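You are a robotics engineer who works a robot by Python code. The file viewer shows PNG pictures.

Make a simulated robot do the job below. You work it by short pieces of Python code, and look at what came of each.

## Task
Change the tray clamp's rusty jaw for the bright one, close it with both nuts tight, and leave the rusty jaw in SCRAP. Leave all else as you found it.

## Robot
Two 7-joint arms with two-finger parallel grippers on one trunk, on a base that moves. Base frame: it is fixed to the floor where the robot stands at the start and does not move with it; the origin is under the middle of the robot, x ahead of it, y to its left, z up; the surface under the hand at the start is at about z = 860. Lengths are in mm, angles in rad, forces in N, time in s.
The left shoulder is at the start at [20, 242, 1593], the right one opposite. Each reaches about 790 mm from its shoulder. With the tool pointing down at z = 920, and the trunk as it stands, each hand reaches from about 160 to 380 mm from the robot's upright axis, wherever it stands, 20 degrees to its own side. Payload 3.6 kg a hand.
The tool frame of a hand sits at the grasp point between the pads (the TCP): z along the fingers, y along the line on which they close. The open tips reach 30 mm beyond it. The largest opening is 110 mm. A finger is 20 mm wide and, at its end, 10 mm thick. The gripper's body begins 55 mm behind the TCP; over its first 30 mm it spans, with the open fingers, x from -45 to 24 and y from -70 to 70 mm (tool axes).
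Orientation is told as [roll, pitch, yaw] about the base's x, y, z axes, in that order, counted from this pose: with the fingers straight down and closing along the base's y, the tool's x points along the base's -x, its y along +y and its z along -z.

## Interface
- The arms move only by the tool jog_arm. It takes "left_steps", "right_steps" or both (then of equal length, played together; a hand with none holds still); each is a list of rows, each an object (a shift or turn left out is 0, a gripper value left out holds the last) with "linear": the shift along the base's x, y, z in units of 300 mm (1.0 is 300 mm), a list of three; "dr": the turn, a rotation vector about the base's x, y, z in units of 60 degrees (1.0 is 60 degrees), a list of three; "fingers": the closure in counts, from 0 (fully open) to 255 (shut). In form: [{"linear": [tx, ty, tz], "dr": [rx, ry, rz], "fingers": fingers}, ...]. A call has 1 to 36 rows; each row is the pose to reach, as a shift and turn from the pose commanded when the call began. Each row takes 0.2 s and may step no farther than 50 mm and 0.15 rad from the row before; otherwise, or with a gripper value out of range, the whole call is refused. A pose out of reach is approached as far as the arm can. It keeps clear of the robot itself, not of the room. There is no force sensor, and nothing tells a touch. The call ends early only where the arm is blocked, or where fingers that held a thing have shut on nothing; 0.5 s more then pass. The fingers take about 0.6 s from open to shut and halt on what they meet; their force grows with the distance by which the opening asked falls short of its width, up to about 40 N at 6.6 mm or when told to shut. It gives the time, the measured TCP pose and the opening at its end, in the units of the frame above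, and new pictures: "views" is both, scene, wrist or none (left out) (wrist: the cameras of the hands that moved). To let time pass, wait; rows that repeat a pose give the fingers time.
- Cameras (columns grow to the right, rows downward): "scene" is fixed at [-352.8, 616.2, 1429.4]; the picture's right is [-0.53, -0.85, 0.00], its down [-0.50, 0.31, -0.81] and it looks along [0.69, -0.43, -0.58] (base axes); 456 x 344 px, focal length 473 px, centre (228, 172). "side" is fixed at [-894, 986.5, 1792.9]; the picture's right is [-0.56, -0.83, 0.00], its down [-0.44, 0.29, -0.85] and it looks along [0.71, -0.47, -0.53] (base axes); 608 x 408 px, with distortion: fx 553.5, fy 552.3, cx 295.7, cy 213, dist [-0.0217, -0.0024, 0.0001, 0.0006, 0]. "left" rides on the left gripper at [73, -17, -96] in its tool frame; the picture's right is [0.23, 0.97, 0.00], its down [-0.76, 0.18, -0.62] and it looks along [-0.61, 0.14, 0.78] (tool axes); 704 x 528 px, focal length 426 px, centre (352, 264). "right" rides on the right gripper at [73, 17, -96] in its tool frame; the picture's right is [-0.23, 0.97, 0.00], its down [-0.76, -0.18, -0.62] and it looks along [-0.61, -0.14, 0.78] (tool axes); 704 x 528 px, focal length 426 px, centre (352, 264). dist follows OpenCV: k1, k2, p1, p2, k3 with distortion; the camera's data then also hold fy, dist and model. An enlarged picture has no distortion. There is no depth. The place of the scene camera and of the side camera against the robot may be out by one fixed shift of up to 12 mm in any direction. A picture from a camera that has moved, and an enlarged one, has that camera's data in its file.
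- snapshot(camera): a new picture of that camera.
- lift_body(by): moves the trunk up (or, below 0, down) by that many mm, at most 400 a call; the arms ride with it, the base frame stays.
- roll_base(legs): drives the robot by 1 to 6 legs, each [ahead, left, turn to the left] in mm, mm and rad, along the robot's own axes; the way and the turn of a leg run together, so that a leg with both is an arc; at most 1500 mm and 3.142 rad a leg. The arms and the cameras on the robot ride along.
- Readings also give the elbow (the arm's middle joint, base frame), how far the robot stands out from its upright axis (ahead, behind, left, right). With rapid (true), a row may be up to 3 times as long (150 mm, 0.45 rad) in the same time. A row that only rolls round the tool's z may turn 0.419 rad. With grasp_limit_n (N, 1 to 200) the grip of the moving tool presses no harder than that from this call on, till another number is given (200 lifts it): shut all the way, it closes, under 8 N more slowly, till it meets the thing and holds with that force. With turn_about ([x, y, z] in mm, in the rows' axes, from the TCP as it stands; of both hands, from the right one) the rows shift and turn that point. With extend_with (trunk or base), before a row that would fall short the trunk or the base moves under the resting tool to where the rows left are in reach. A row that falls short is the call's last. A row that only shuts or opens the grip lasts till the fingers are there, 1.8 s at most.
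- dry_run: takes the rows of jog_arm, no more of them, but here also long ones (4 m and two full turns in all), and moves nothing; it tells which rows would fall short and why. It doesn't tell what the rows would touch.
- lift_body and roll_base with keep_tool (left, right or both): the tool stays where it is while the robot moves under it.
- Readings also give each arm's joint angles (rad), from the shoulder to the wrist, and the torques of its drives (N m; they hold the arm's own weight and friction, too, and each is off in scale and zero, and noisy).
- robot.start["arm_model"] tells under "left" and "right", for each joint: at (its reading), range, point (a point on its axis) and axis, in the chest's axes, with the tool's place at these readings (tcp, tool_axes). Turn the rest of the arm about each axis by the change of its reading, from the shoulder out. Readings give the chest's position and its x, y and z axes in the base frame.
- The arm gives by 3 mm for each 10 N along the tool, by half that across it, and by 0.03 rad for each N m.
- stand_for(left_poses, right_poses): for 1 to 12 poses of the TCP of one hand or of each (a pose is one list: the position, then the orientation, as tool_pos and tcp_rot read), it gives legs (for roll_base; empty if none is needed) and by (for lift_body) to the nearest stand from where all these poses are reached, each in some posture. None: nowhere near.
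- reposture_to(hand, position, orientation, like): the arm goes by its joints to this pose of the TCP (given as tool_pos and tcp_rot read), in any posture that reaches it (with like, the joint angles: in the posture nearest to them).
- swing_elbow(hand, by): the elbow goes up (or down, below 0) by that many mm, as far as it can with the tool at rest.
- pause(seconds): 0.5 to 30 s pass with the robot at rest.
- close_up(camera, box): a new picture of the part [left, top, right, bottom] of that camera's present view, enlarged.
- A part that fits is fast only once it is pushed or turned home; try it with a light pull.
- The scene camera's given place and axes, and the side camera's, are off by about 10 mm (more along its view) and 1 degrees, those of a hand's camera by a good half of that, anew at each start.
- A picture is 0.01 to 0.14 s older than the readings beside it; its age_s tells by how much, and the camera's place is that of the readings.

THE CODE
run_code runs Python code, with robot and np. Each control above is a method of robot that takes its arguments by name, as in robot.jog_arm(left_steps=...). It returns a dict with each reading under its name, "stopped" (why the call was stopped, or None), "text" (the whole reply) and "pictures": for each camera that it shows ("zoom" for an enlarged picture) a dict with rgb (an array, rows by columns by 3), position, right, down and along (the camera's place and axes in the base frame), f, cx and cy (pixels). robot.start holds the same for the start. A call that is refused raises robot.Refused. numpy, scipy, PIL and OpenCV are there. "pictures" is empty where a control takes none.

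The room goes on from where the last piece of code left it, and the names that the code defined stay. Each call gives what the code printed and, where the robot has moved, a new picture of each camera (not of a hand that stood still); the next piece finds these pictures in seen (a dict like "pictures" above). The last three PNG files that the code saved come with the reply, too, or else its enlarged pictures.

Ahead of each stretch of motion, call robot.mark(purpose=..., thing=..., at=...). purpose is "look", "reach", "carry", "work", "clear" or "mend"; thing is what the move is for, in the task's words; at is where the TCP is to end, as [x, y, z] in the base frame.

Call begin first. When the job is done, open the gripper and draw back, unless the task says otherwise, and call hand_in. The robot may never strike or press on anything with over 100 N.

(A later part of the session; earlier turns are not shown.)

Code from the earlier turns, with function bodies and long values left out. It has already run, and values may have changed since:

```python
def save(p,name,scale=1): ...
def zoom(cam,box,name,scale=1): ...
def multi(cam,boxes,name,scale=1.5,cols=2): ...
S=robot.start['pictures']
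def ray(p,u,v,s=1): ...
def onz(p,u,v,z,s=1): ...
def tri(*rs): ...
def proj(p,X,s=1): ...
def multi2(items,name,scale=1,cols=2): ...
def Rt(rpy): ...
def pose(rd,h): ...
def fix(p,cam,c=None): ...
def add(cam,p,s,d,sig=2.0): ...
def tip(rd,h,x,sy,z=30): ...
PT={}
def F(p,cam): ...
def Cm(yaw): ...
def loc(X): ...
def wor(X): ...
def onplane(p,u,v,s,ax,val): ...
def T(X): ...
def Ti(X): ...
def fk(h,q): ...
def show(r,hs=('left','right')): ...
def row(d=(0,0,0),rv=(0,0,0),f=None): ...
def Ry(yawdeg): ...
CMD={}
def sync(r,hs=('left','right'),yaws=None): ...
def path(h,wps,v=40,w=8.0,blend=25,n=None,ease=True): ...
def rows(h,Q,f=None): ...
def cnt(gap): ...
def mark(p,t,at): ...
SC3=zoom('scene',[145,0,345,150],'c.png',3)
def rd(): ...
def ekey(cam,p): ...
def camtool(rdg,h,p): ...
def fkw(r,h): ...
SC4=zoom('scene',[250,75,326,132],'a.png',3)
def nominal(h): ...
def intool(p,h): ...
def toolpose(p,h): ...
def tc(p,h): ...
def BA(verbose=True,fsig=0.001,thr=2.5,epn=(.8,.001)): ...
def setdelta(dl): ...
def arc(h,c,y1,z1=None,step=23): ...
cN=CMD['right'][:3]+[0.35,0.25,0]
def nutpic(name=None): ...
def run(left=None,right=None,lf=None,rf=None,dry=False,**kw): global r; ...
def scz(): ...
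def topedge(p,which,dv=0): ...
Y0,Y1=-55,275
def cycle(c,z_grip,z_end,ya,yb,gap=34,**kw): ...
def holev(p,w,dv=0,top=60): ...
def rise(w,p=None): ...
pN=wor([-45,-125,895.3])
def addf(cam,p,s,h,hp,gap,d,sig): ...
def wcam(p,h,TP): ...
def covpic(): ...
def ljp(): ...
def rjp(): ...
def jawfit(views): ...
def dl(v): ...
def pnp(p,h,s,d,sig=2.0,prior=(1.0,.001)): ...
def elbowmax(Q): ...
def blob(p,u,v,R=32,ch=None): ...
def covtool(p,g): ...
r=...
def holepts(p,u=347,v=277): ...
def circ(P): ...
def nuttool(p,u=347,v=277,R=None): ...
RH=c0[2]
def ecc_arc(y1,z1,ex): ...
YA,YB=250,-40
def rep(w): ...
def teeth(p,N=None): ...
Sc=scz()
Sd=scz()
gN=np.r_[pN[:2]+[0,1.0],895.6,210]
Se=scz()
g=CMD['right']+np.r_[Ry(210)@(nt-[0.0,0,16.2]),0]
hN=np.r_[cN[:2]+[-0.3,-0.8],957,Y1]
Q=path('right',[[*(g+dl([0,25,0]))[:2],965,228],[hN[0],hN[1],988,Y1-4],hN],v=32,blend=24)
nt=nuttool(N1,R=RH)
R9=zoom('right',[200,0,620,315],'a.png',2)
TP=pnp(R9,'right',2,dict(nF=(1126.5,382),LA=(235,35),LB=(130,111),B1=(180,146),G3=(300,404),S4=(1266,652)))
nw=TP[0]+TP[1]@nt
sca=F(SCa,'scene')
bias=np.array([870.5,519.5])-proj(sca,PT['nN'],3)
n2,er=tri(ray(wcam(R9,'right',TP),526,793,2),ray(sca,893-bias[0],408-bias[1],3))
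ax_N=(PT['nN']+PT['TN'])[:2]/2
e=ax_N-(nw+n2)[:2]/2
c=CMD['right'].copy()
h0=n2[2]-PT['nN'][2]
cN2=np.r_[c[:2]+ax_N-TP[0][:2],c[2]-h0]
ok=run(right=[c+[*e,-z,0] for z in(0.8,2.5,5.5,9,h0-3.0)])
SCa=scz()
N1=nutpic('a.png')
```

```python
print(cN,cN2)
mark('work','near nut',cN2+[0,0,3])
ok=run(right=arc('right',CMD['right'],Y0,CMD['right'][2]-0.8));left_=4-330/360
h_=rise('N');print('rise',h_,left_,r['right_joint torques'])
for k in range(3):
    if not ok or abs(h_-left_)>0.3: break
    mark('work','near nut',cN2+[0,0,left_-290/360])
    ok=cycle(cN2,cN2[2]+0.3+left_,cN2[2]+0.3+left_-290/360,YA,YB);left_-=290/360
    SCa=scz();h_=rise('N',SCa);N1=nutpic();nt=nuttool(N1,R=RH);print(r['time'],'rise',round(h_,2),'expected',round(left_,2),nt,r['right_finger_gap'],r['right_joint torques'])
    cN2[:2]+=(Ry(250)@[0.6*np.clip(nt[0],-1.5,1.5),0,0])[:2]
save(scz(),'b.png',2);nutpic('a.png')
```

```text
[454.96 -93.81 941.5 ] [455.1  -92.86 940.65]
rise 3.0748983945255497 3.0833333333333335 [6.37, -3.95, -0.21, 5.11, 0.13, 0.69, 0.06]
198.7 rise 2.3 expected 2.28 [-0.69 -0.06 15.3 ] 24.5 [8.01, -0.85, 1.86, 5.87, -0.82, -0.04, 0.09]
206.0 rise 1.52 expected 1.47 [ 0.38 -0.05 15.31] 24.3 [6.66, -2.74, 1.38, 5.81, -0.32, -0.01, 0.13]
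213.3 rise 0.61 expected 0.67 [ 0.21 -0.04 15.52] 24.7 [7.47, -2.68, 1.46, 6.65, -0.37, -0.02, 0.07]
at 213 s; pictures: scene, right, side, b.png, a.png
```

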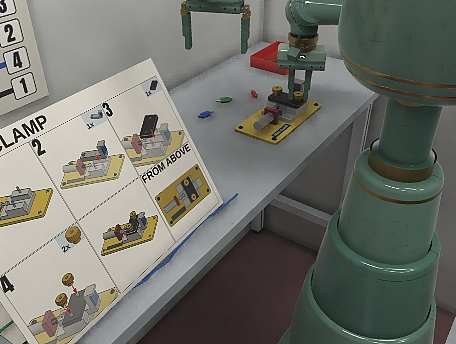

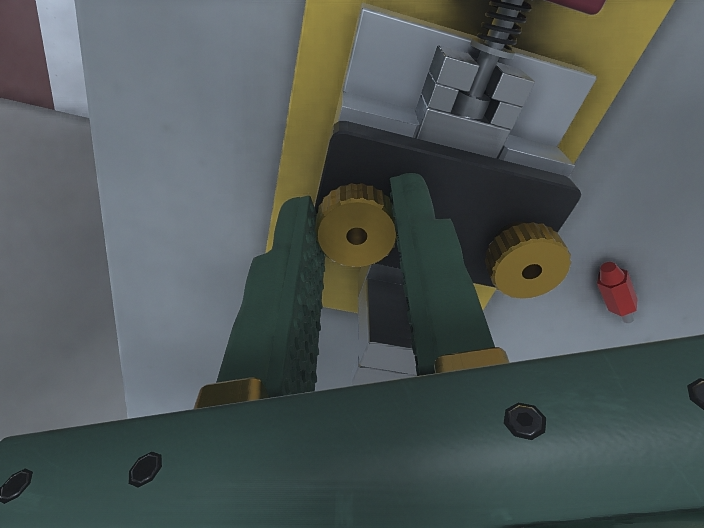

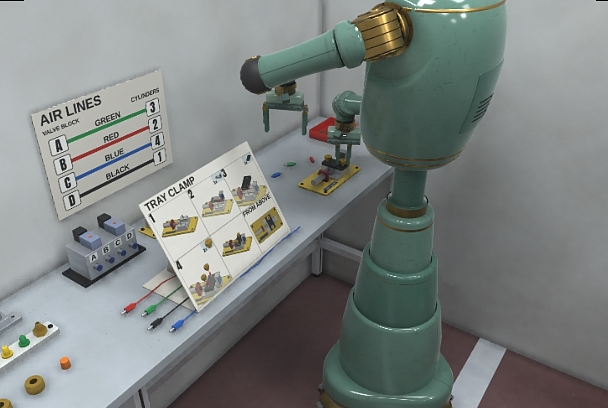

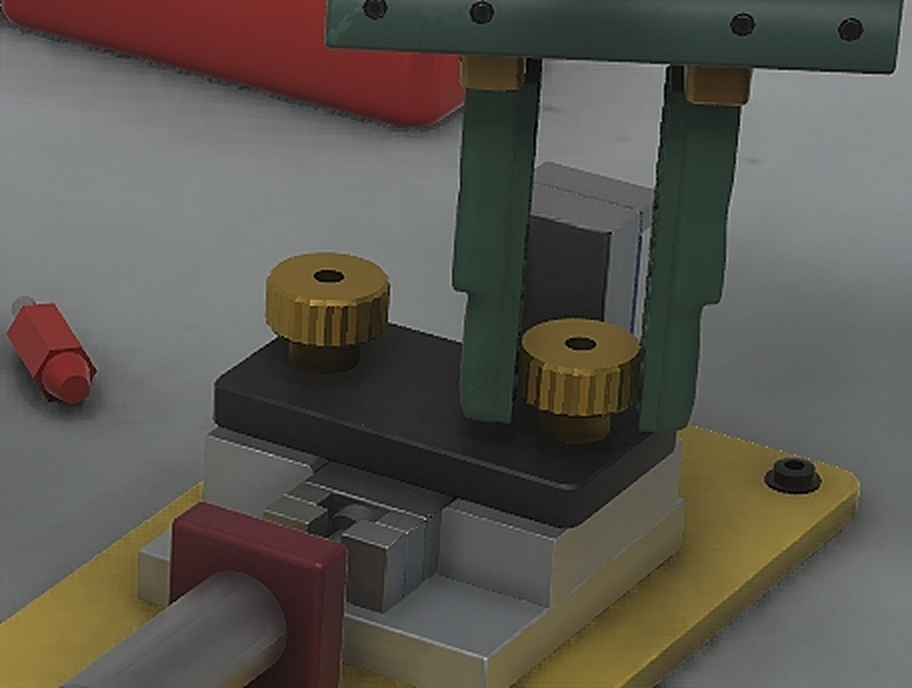

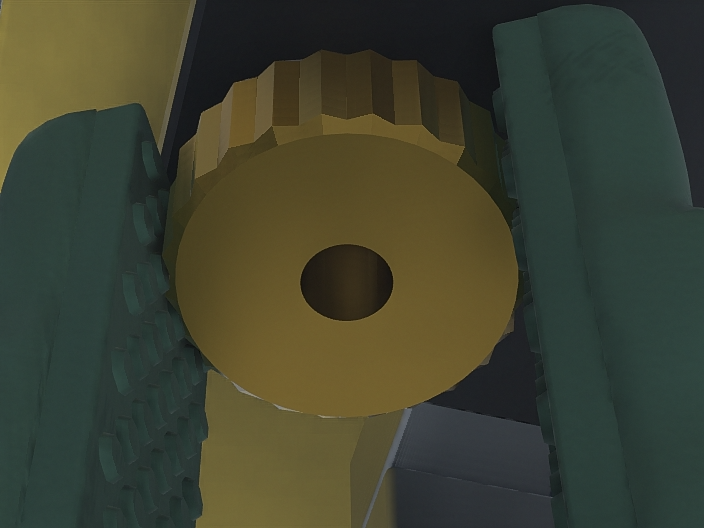

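```python
mark('work','near nut',cN2);ims=[]
ok=cycle(cN2,cN2[2]+0.5+0.65,cN2[2]+0.5,YA,12,grasp_limit_n=200);rep('N');print(teeth(nutpic(),24));SS=[scz()]
for y in (-28,-38):
    if not ok: break
    ok=run(right=arc('right',CMD['right'],y,step=6),rf=255);rep('N');print(teeth(nutpic(),24));SS.append(scz())
save({'rgb':np.hstack([SC4['rgb'][90:170,245:335]]+[s['rgb'][150:230,245:335] for s in SS])},'a.png',4)
```

```text
yaw 12.0 lag 0.03 tq7 0.14 gap 24.4 rise -0.24 [-0.15 -0.02 15.43]
(np.float64(10.59), np.float64(0.119))
yaw -28.0 lag 0.84 tq7 0.42 gap 24.3 rise -0.07 [ 1.07 -0.06 15.71]
(np.float64(13.78), np.float64(0.111))
yaw -38.0 lag 0.82 tq7 0.58 gap 24.5 rise -0.07 [ 0.53 -0.07 15.72]
(np.float64(10.02), np.float64(0.114))
at 223 s; pictures: scene, right, side, a.png
```

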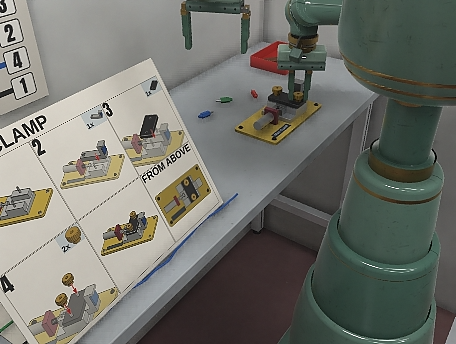

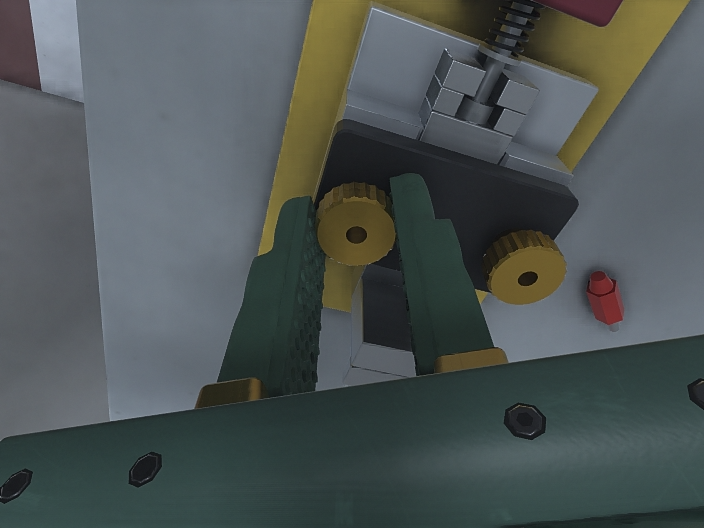

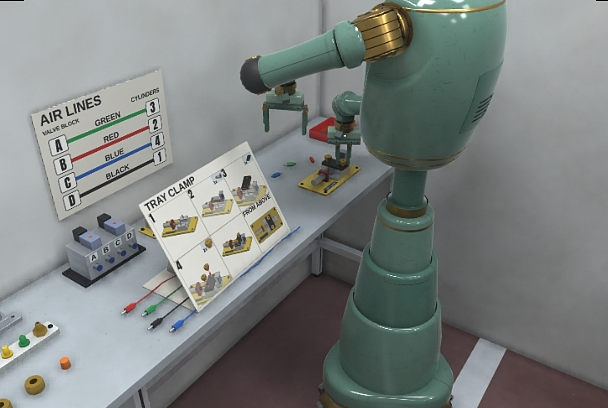

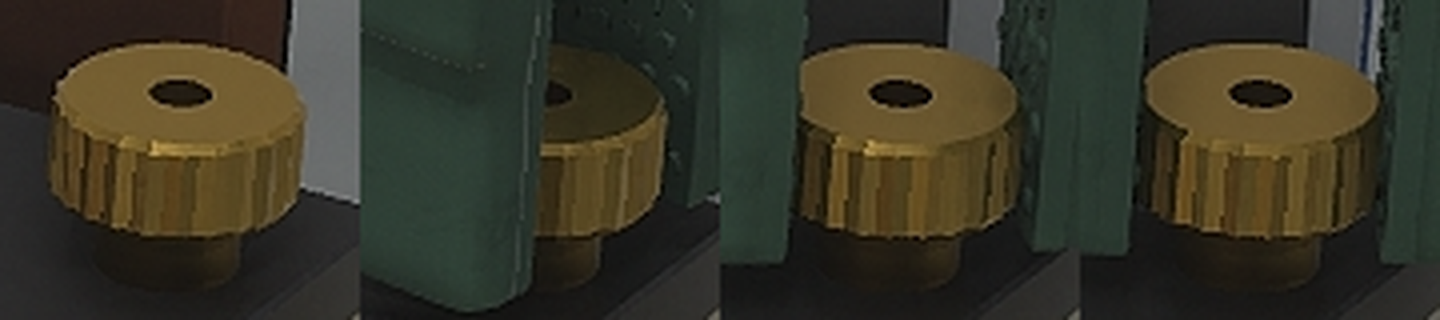

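```python
ok=run(right=arc('right',CMD['right'],-47,step=5),rf=255);rep('N');print(teeth(nutpic(),24));SS.append(scz())
save({'rgb':np.hstack([s['rgb'][150:230,245:335] for s in SS[-3:]])},'a.png',4)
```

```text
yaw -47.0 lag 0.65 tq7 0.41 gap 24.9 rise -0.07 [ 0.6  -0.12 15.65]
(np.float64(2.15), np.float64(0.112))
at 224 s; pictures: scene, right, side, a.png
```

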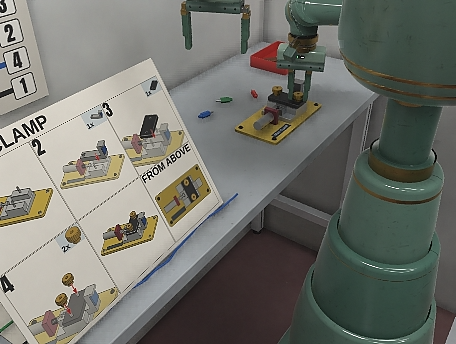

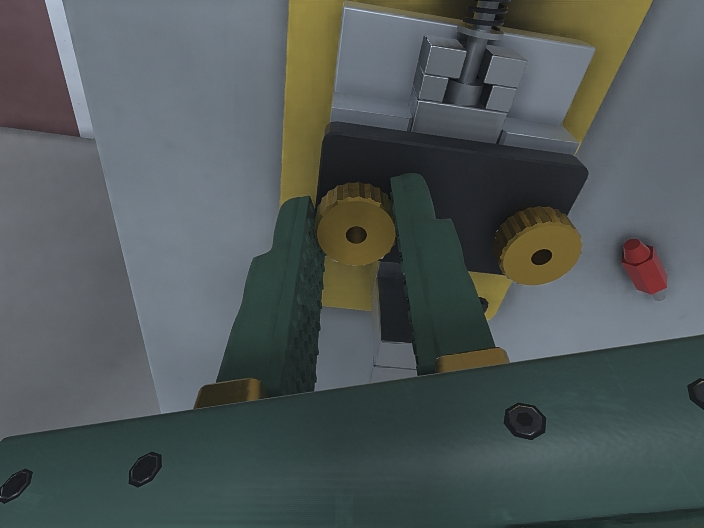

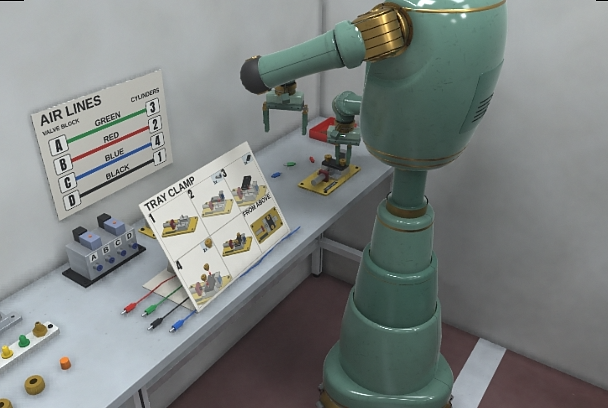

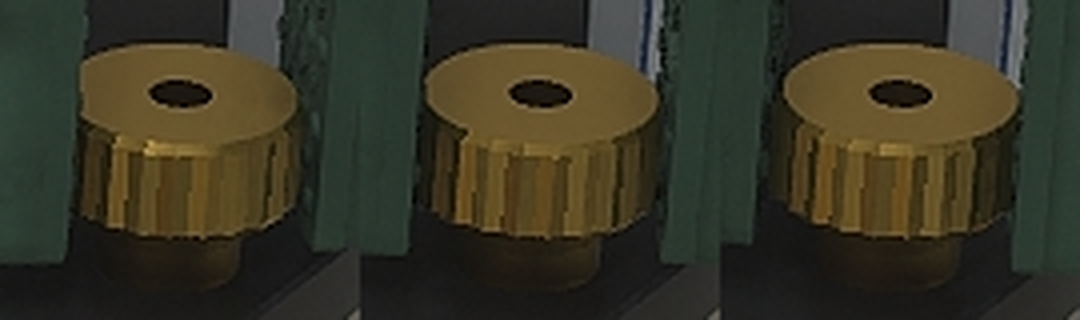

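```python
c=CMD['right'].copy();eR=np.r_[Ti([390,-290,1075]),-20]
Q=np.vstack([c,path('right',[[c[0],c[1],1005,-35],eR],v=35,blend=25)])
f=[cnt(40) if q[2]<1000 else 0 for q in Q];print(elbowmax(Q))
if run(right=Q,dry=True):
    mark('clear','near nut',eR);ok=run(right=Q,rf=f);show(r)
Z=robot.close_up(camera='scene',box=[250,75,326,132])['pictures']['zoom'];print(rise('N'),rise('F'))
save({'rgb':np.hstack([SC4['rgb'],Z['rgb']])},'a.png',1.7)
Z2=robot.close_up(camera='scene',box=[145,0,345,150])['pictures']['zoom'];save({'rgb':np.hstack([SC3['rgb'],Z2['rgb']])},'b.png',1.7)
Z3=robot.snapshot(camera='side')['pictures']['side'];save({'rgb':np.hstack([S['side']['rgb'],Z3['rgb']])},'c.png',1.3)
```

```text
[-575, -583, -595, -611, -628, -635]
dry: every row is in reach
t 225.7 stopped None
left [477.3, 126.0, 1103.7] [-0.002, 0.003, -0.787] gap 109.6 elbowT [ 380.78  197.17 1352.5 ]
   q [1.166, 0.372, -1.602, 1.604, 1.691, -1.691, 0.614] tq [17.19, -0.18, 4.85, 1.96, -0.18, -0.09, 0.03]
right [472.4, -122.1, 1075.1] [0.001, 0.002, -0.348] gap 109.8 elbowT [ 124.41 -344.46 1163.6 ]
   q [-0.012, -0.061, -0.225, 2.047, 1.154, -2.782, 2.145] tq [7.25, -2.54, -0.82, 5.4, -0.03, 0.08, 0.05]
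base [123.2, -86.8, 0.381] out [477.0, 317.0, 389.0, 298.0] chest [125.5, -86.0, 1473.6]
-0.06518528025732777 0.0
at 226 s; pictures: scene, right, side, a.png, b.png, c.png
```

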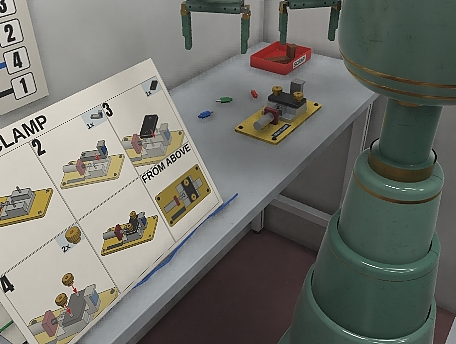

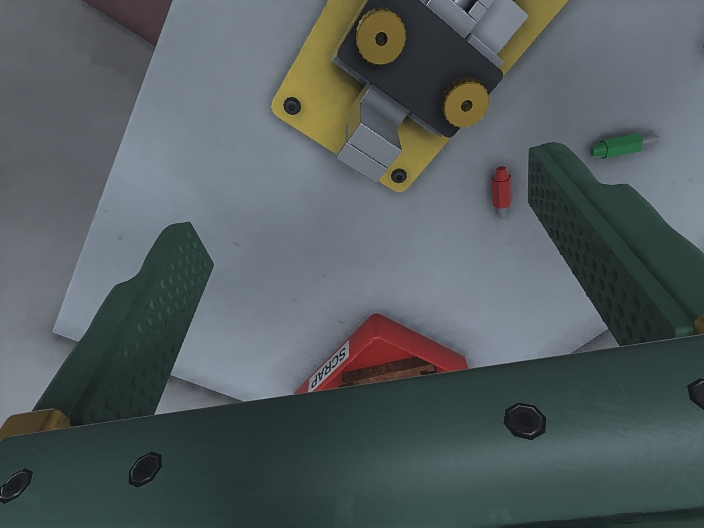

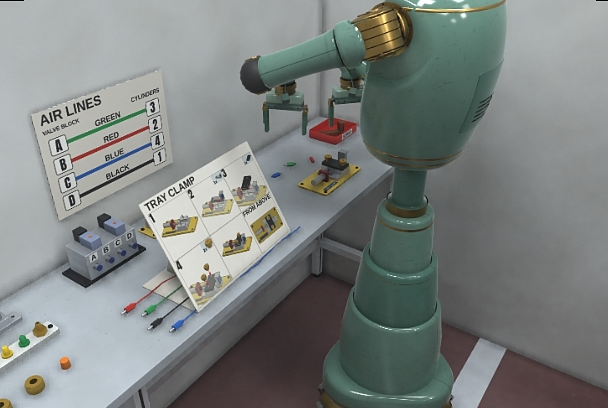

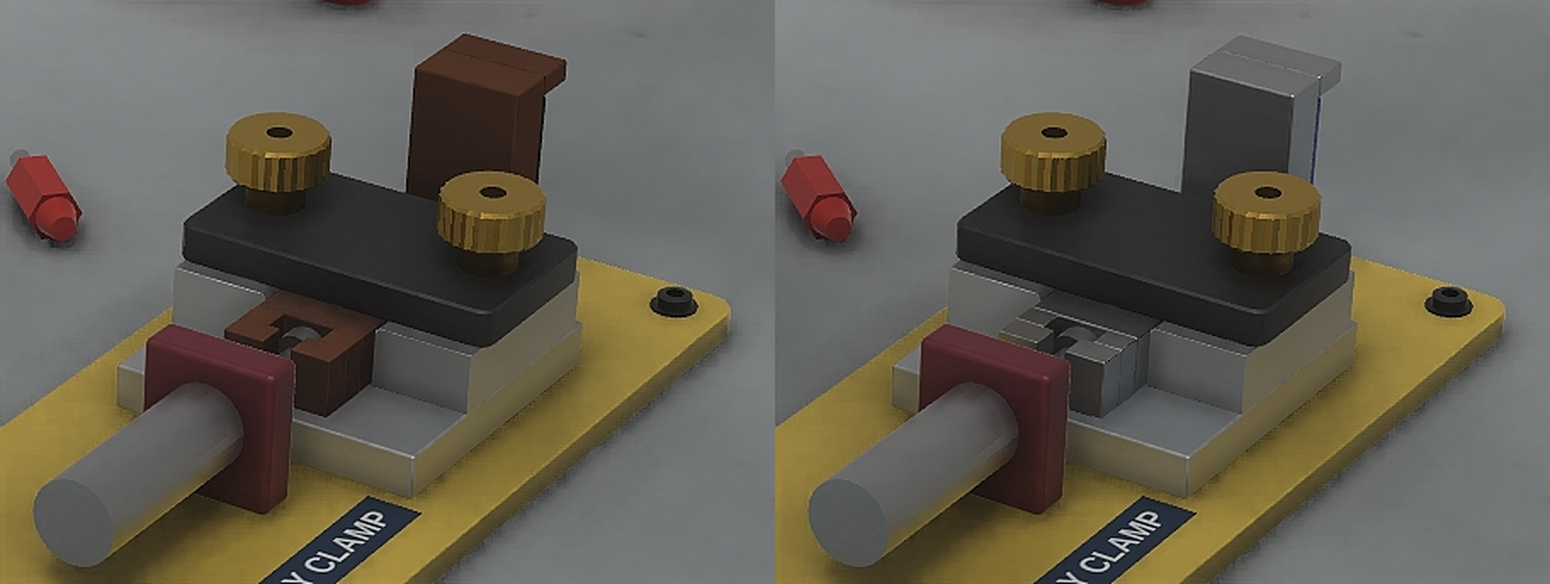

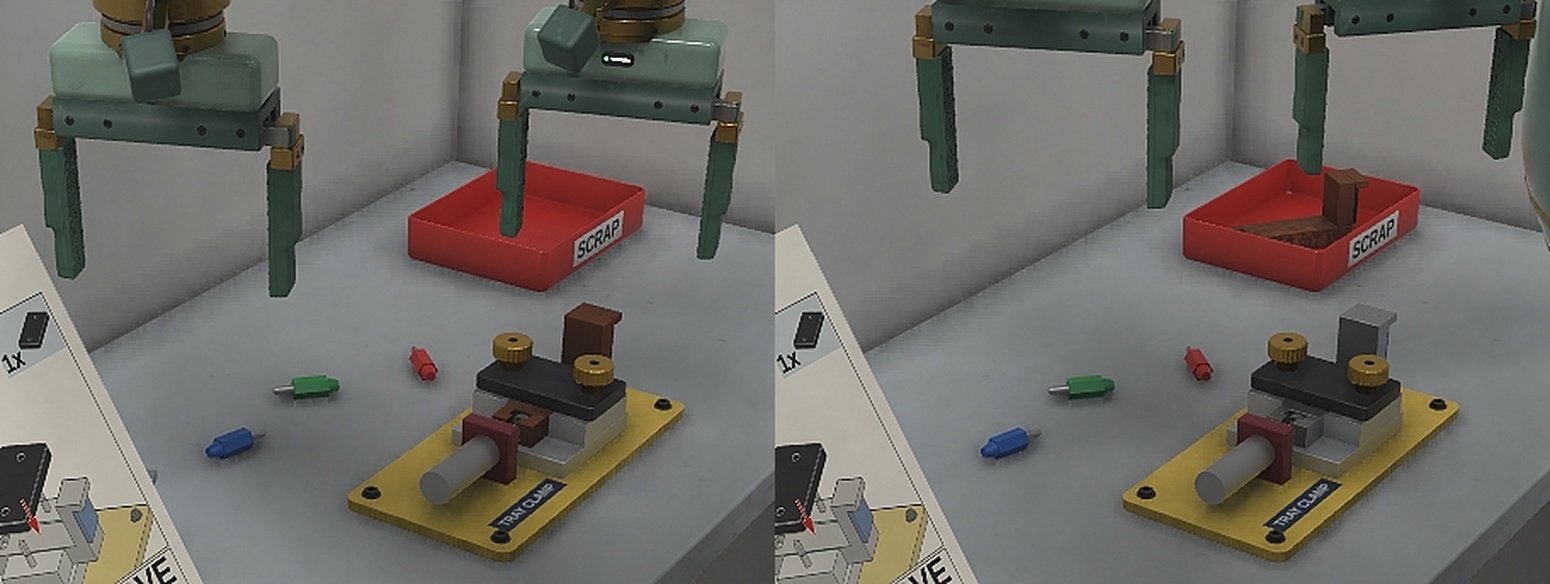

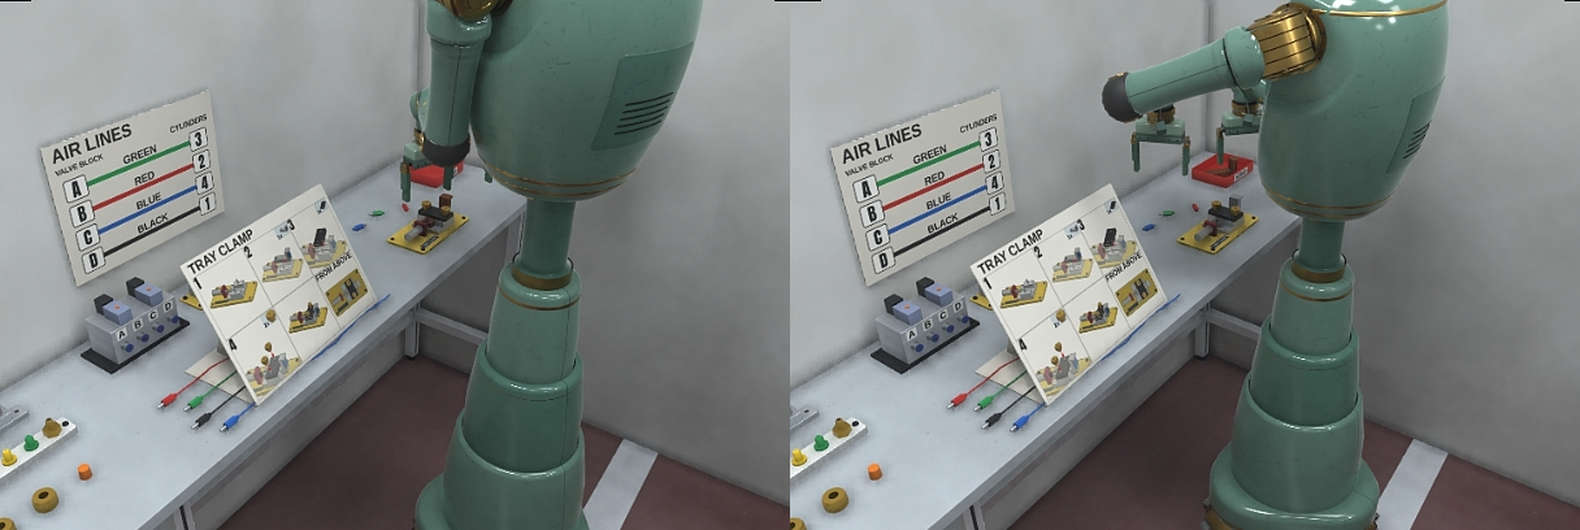

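Request:
hand_in()

```text
Handed in.
```

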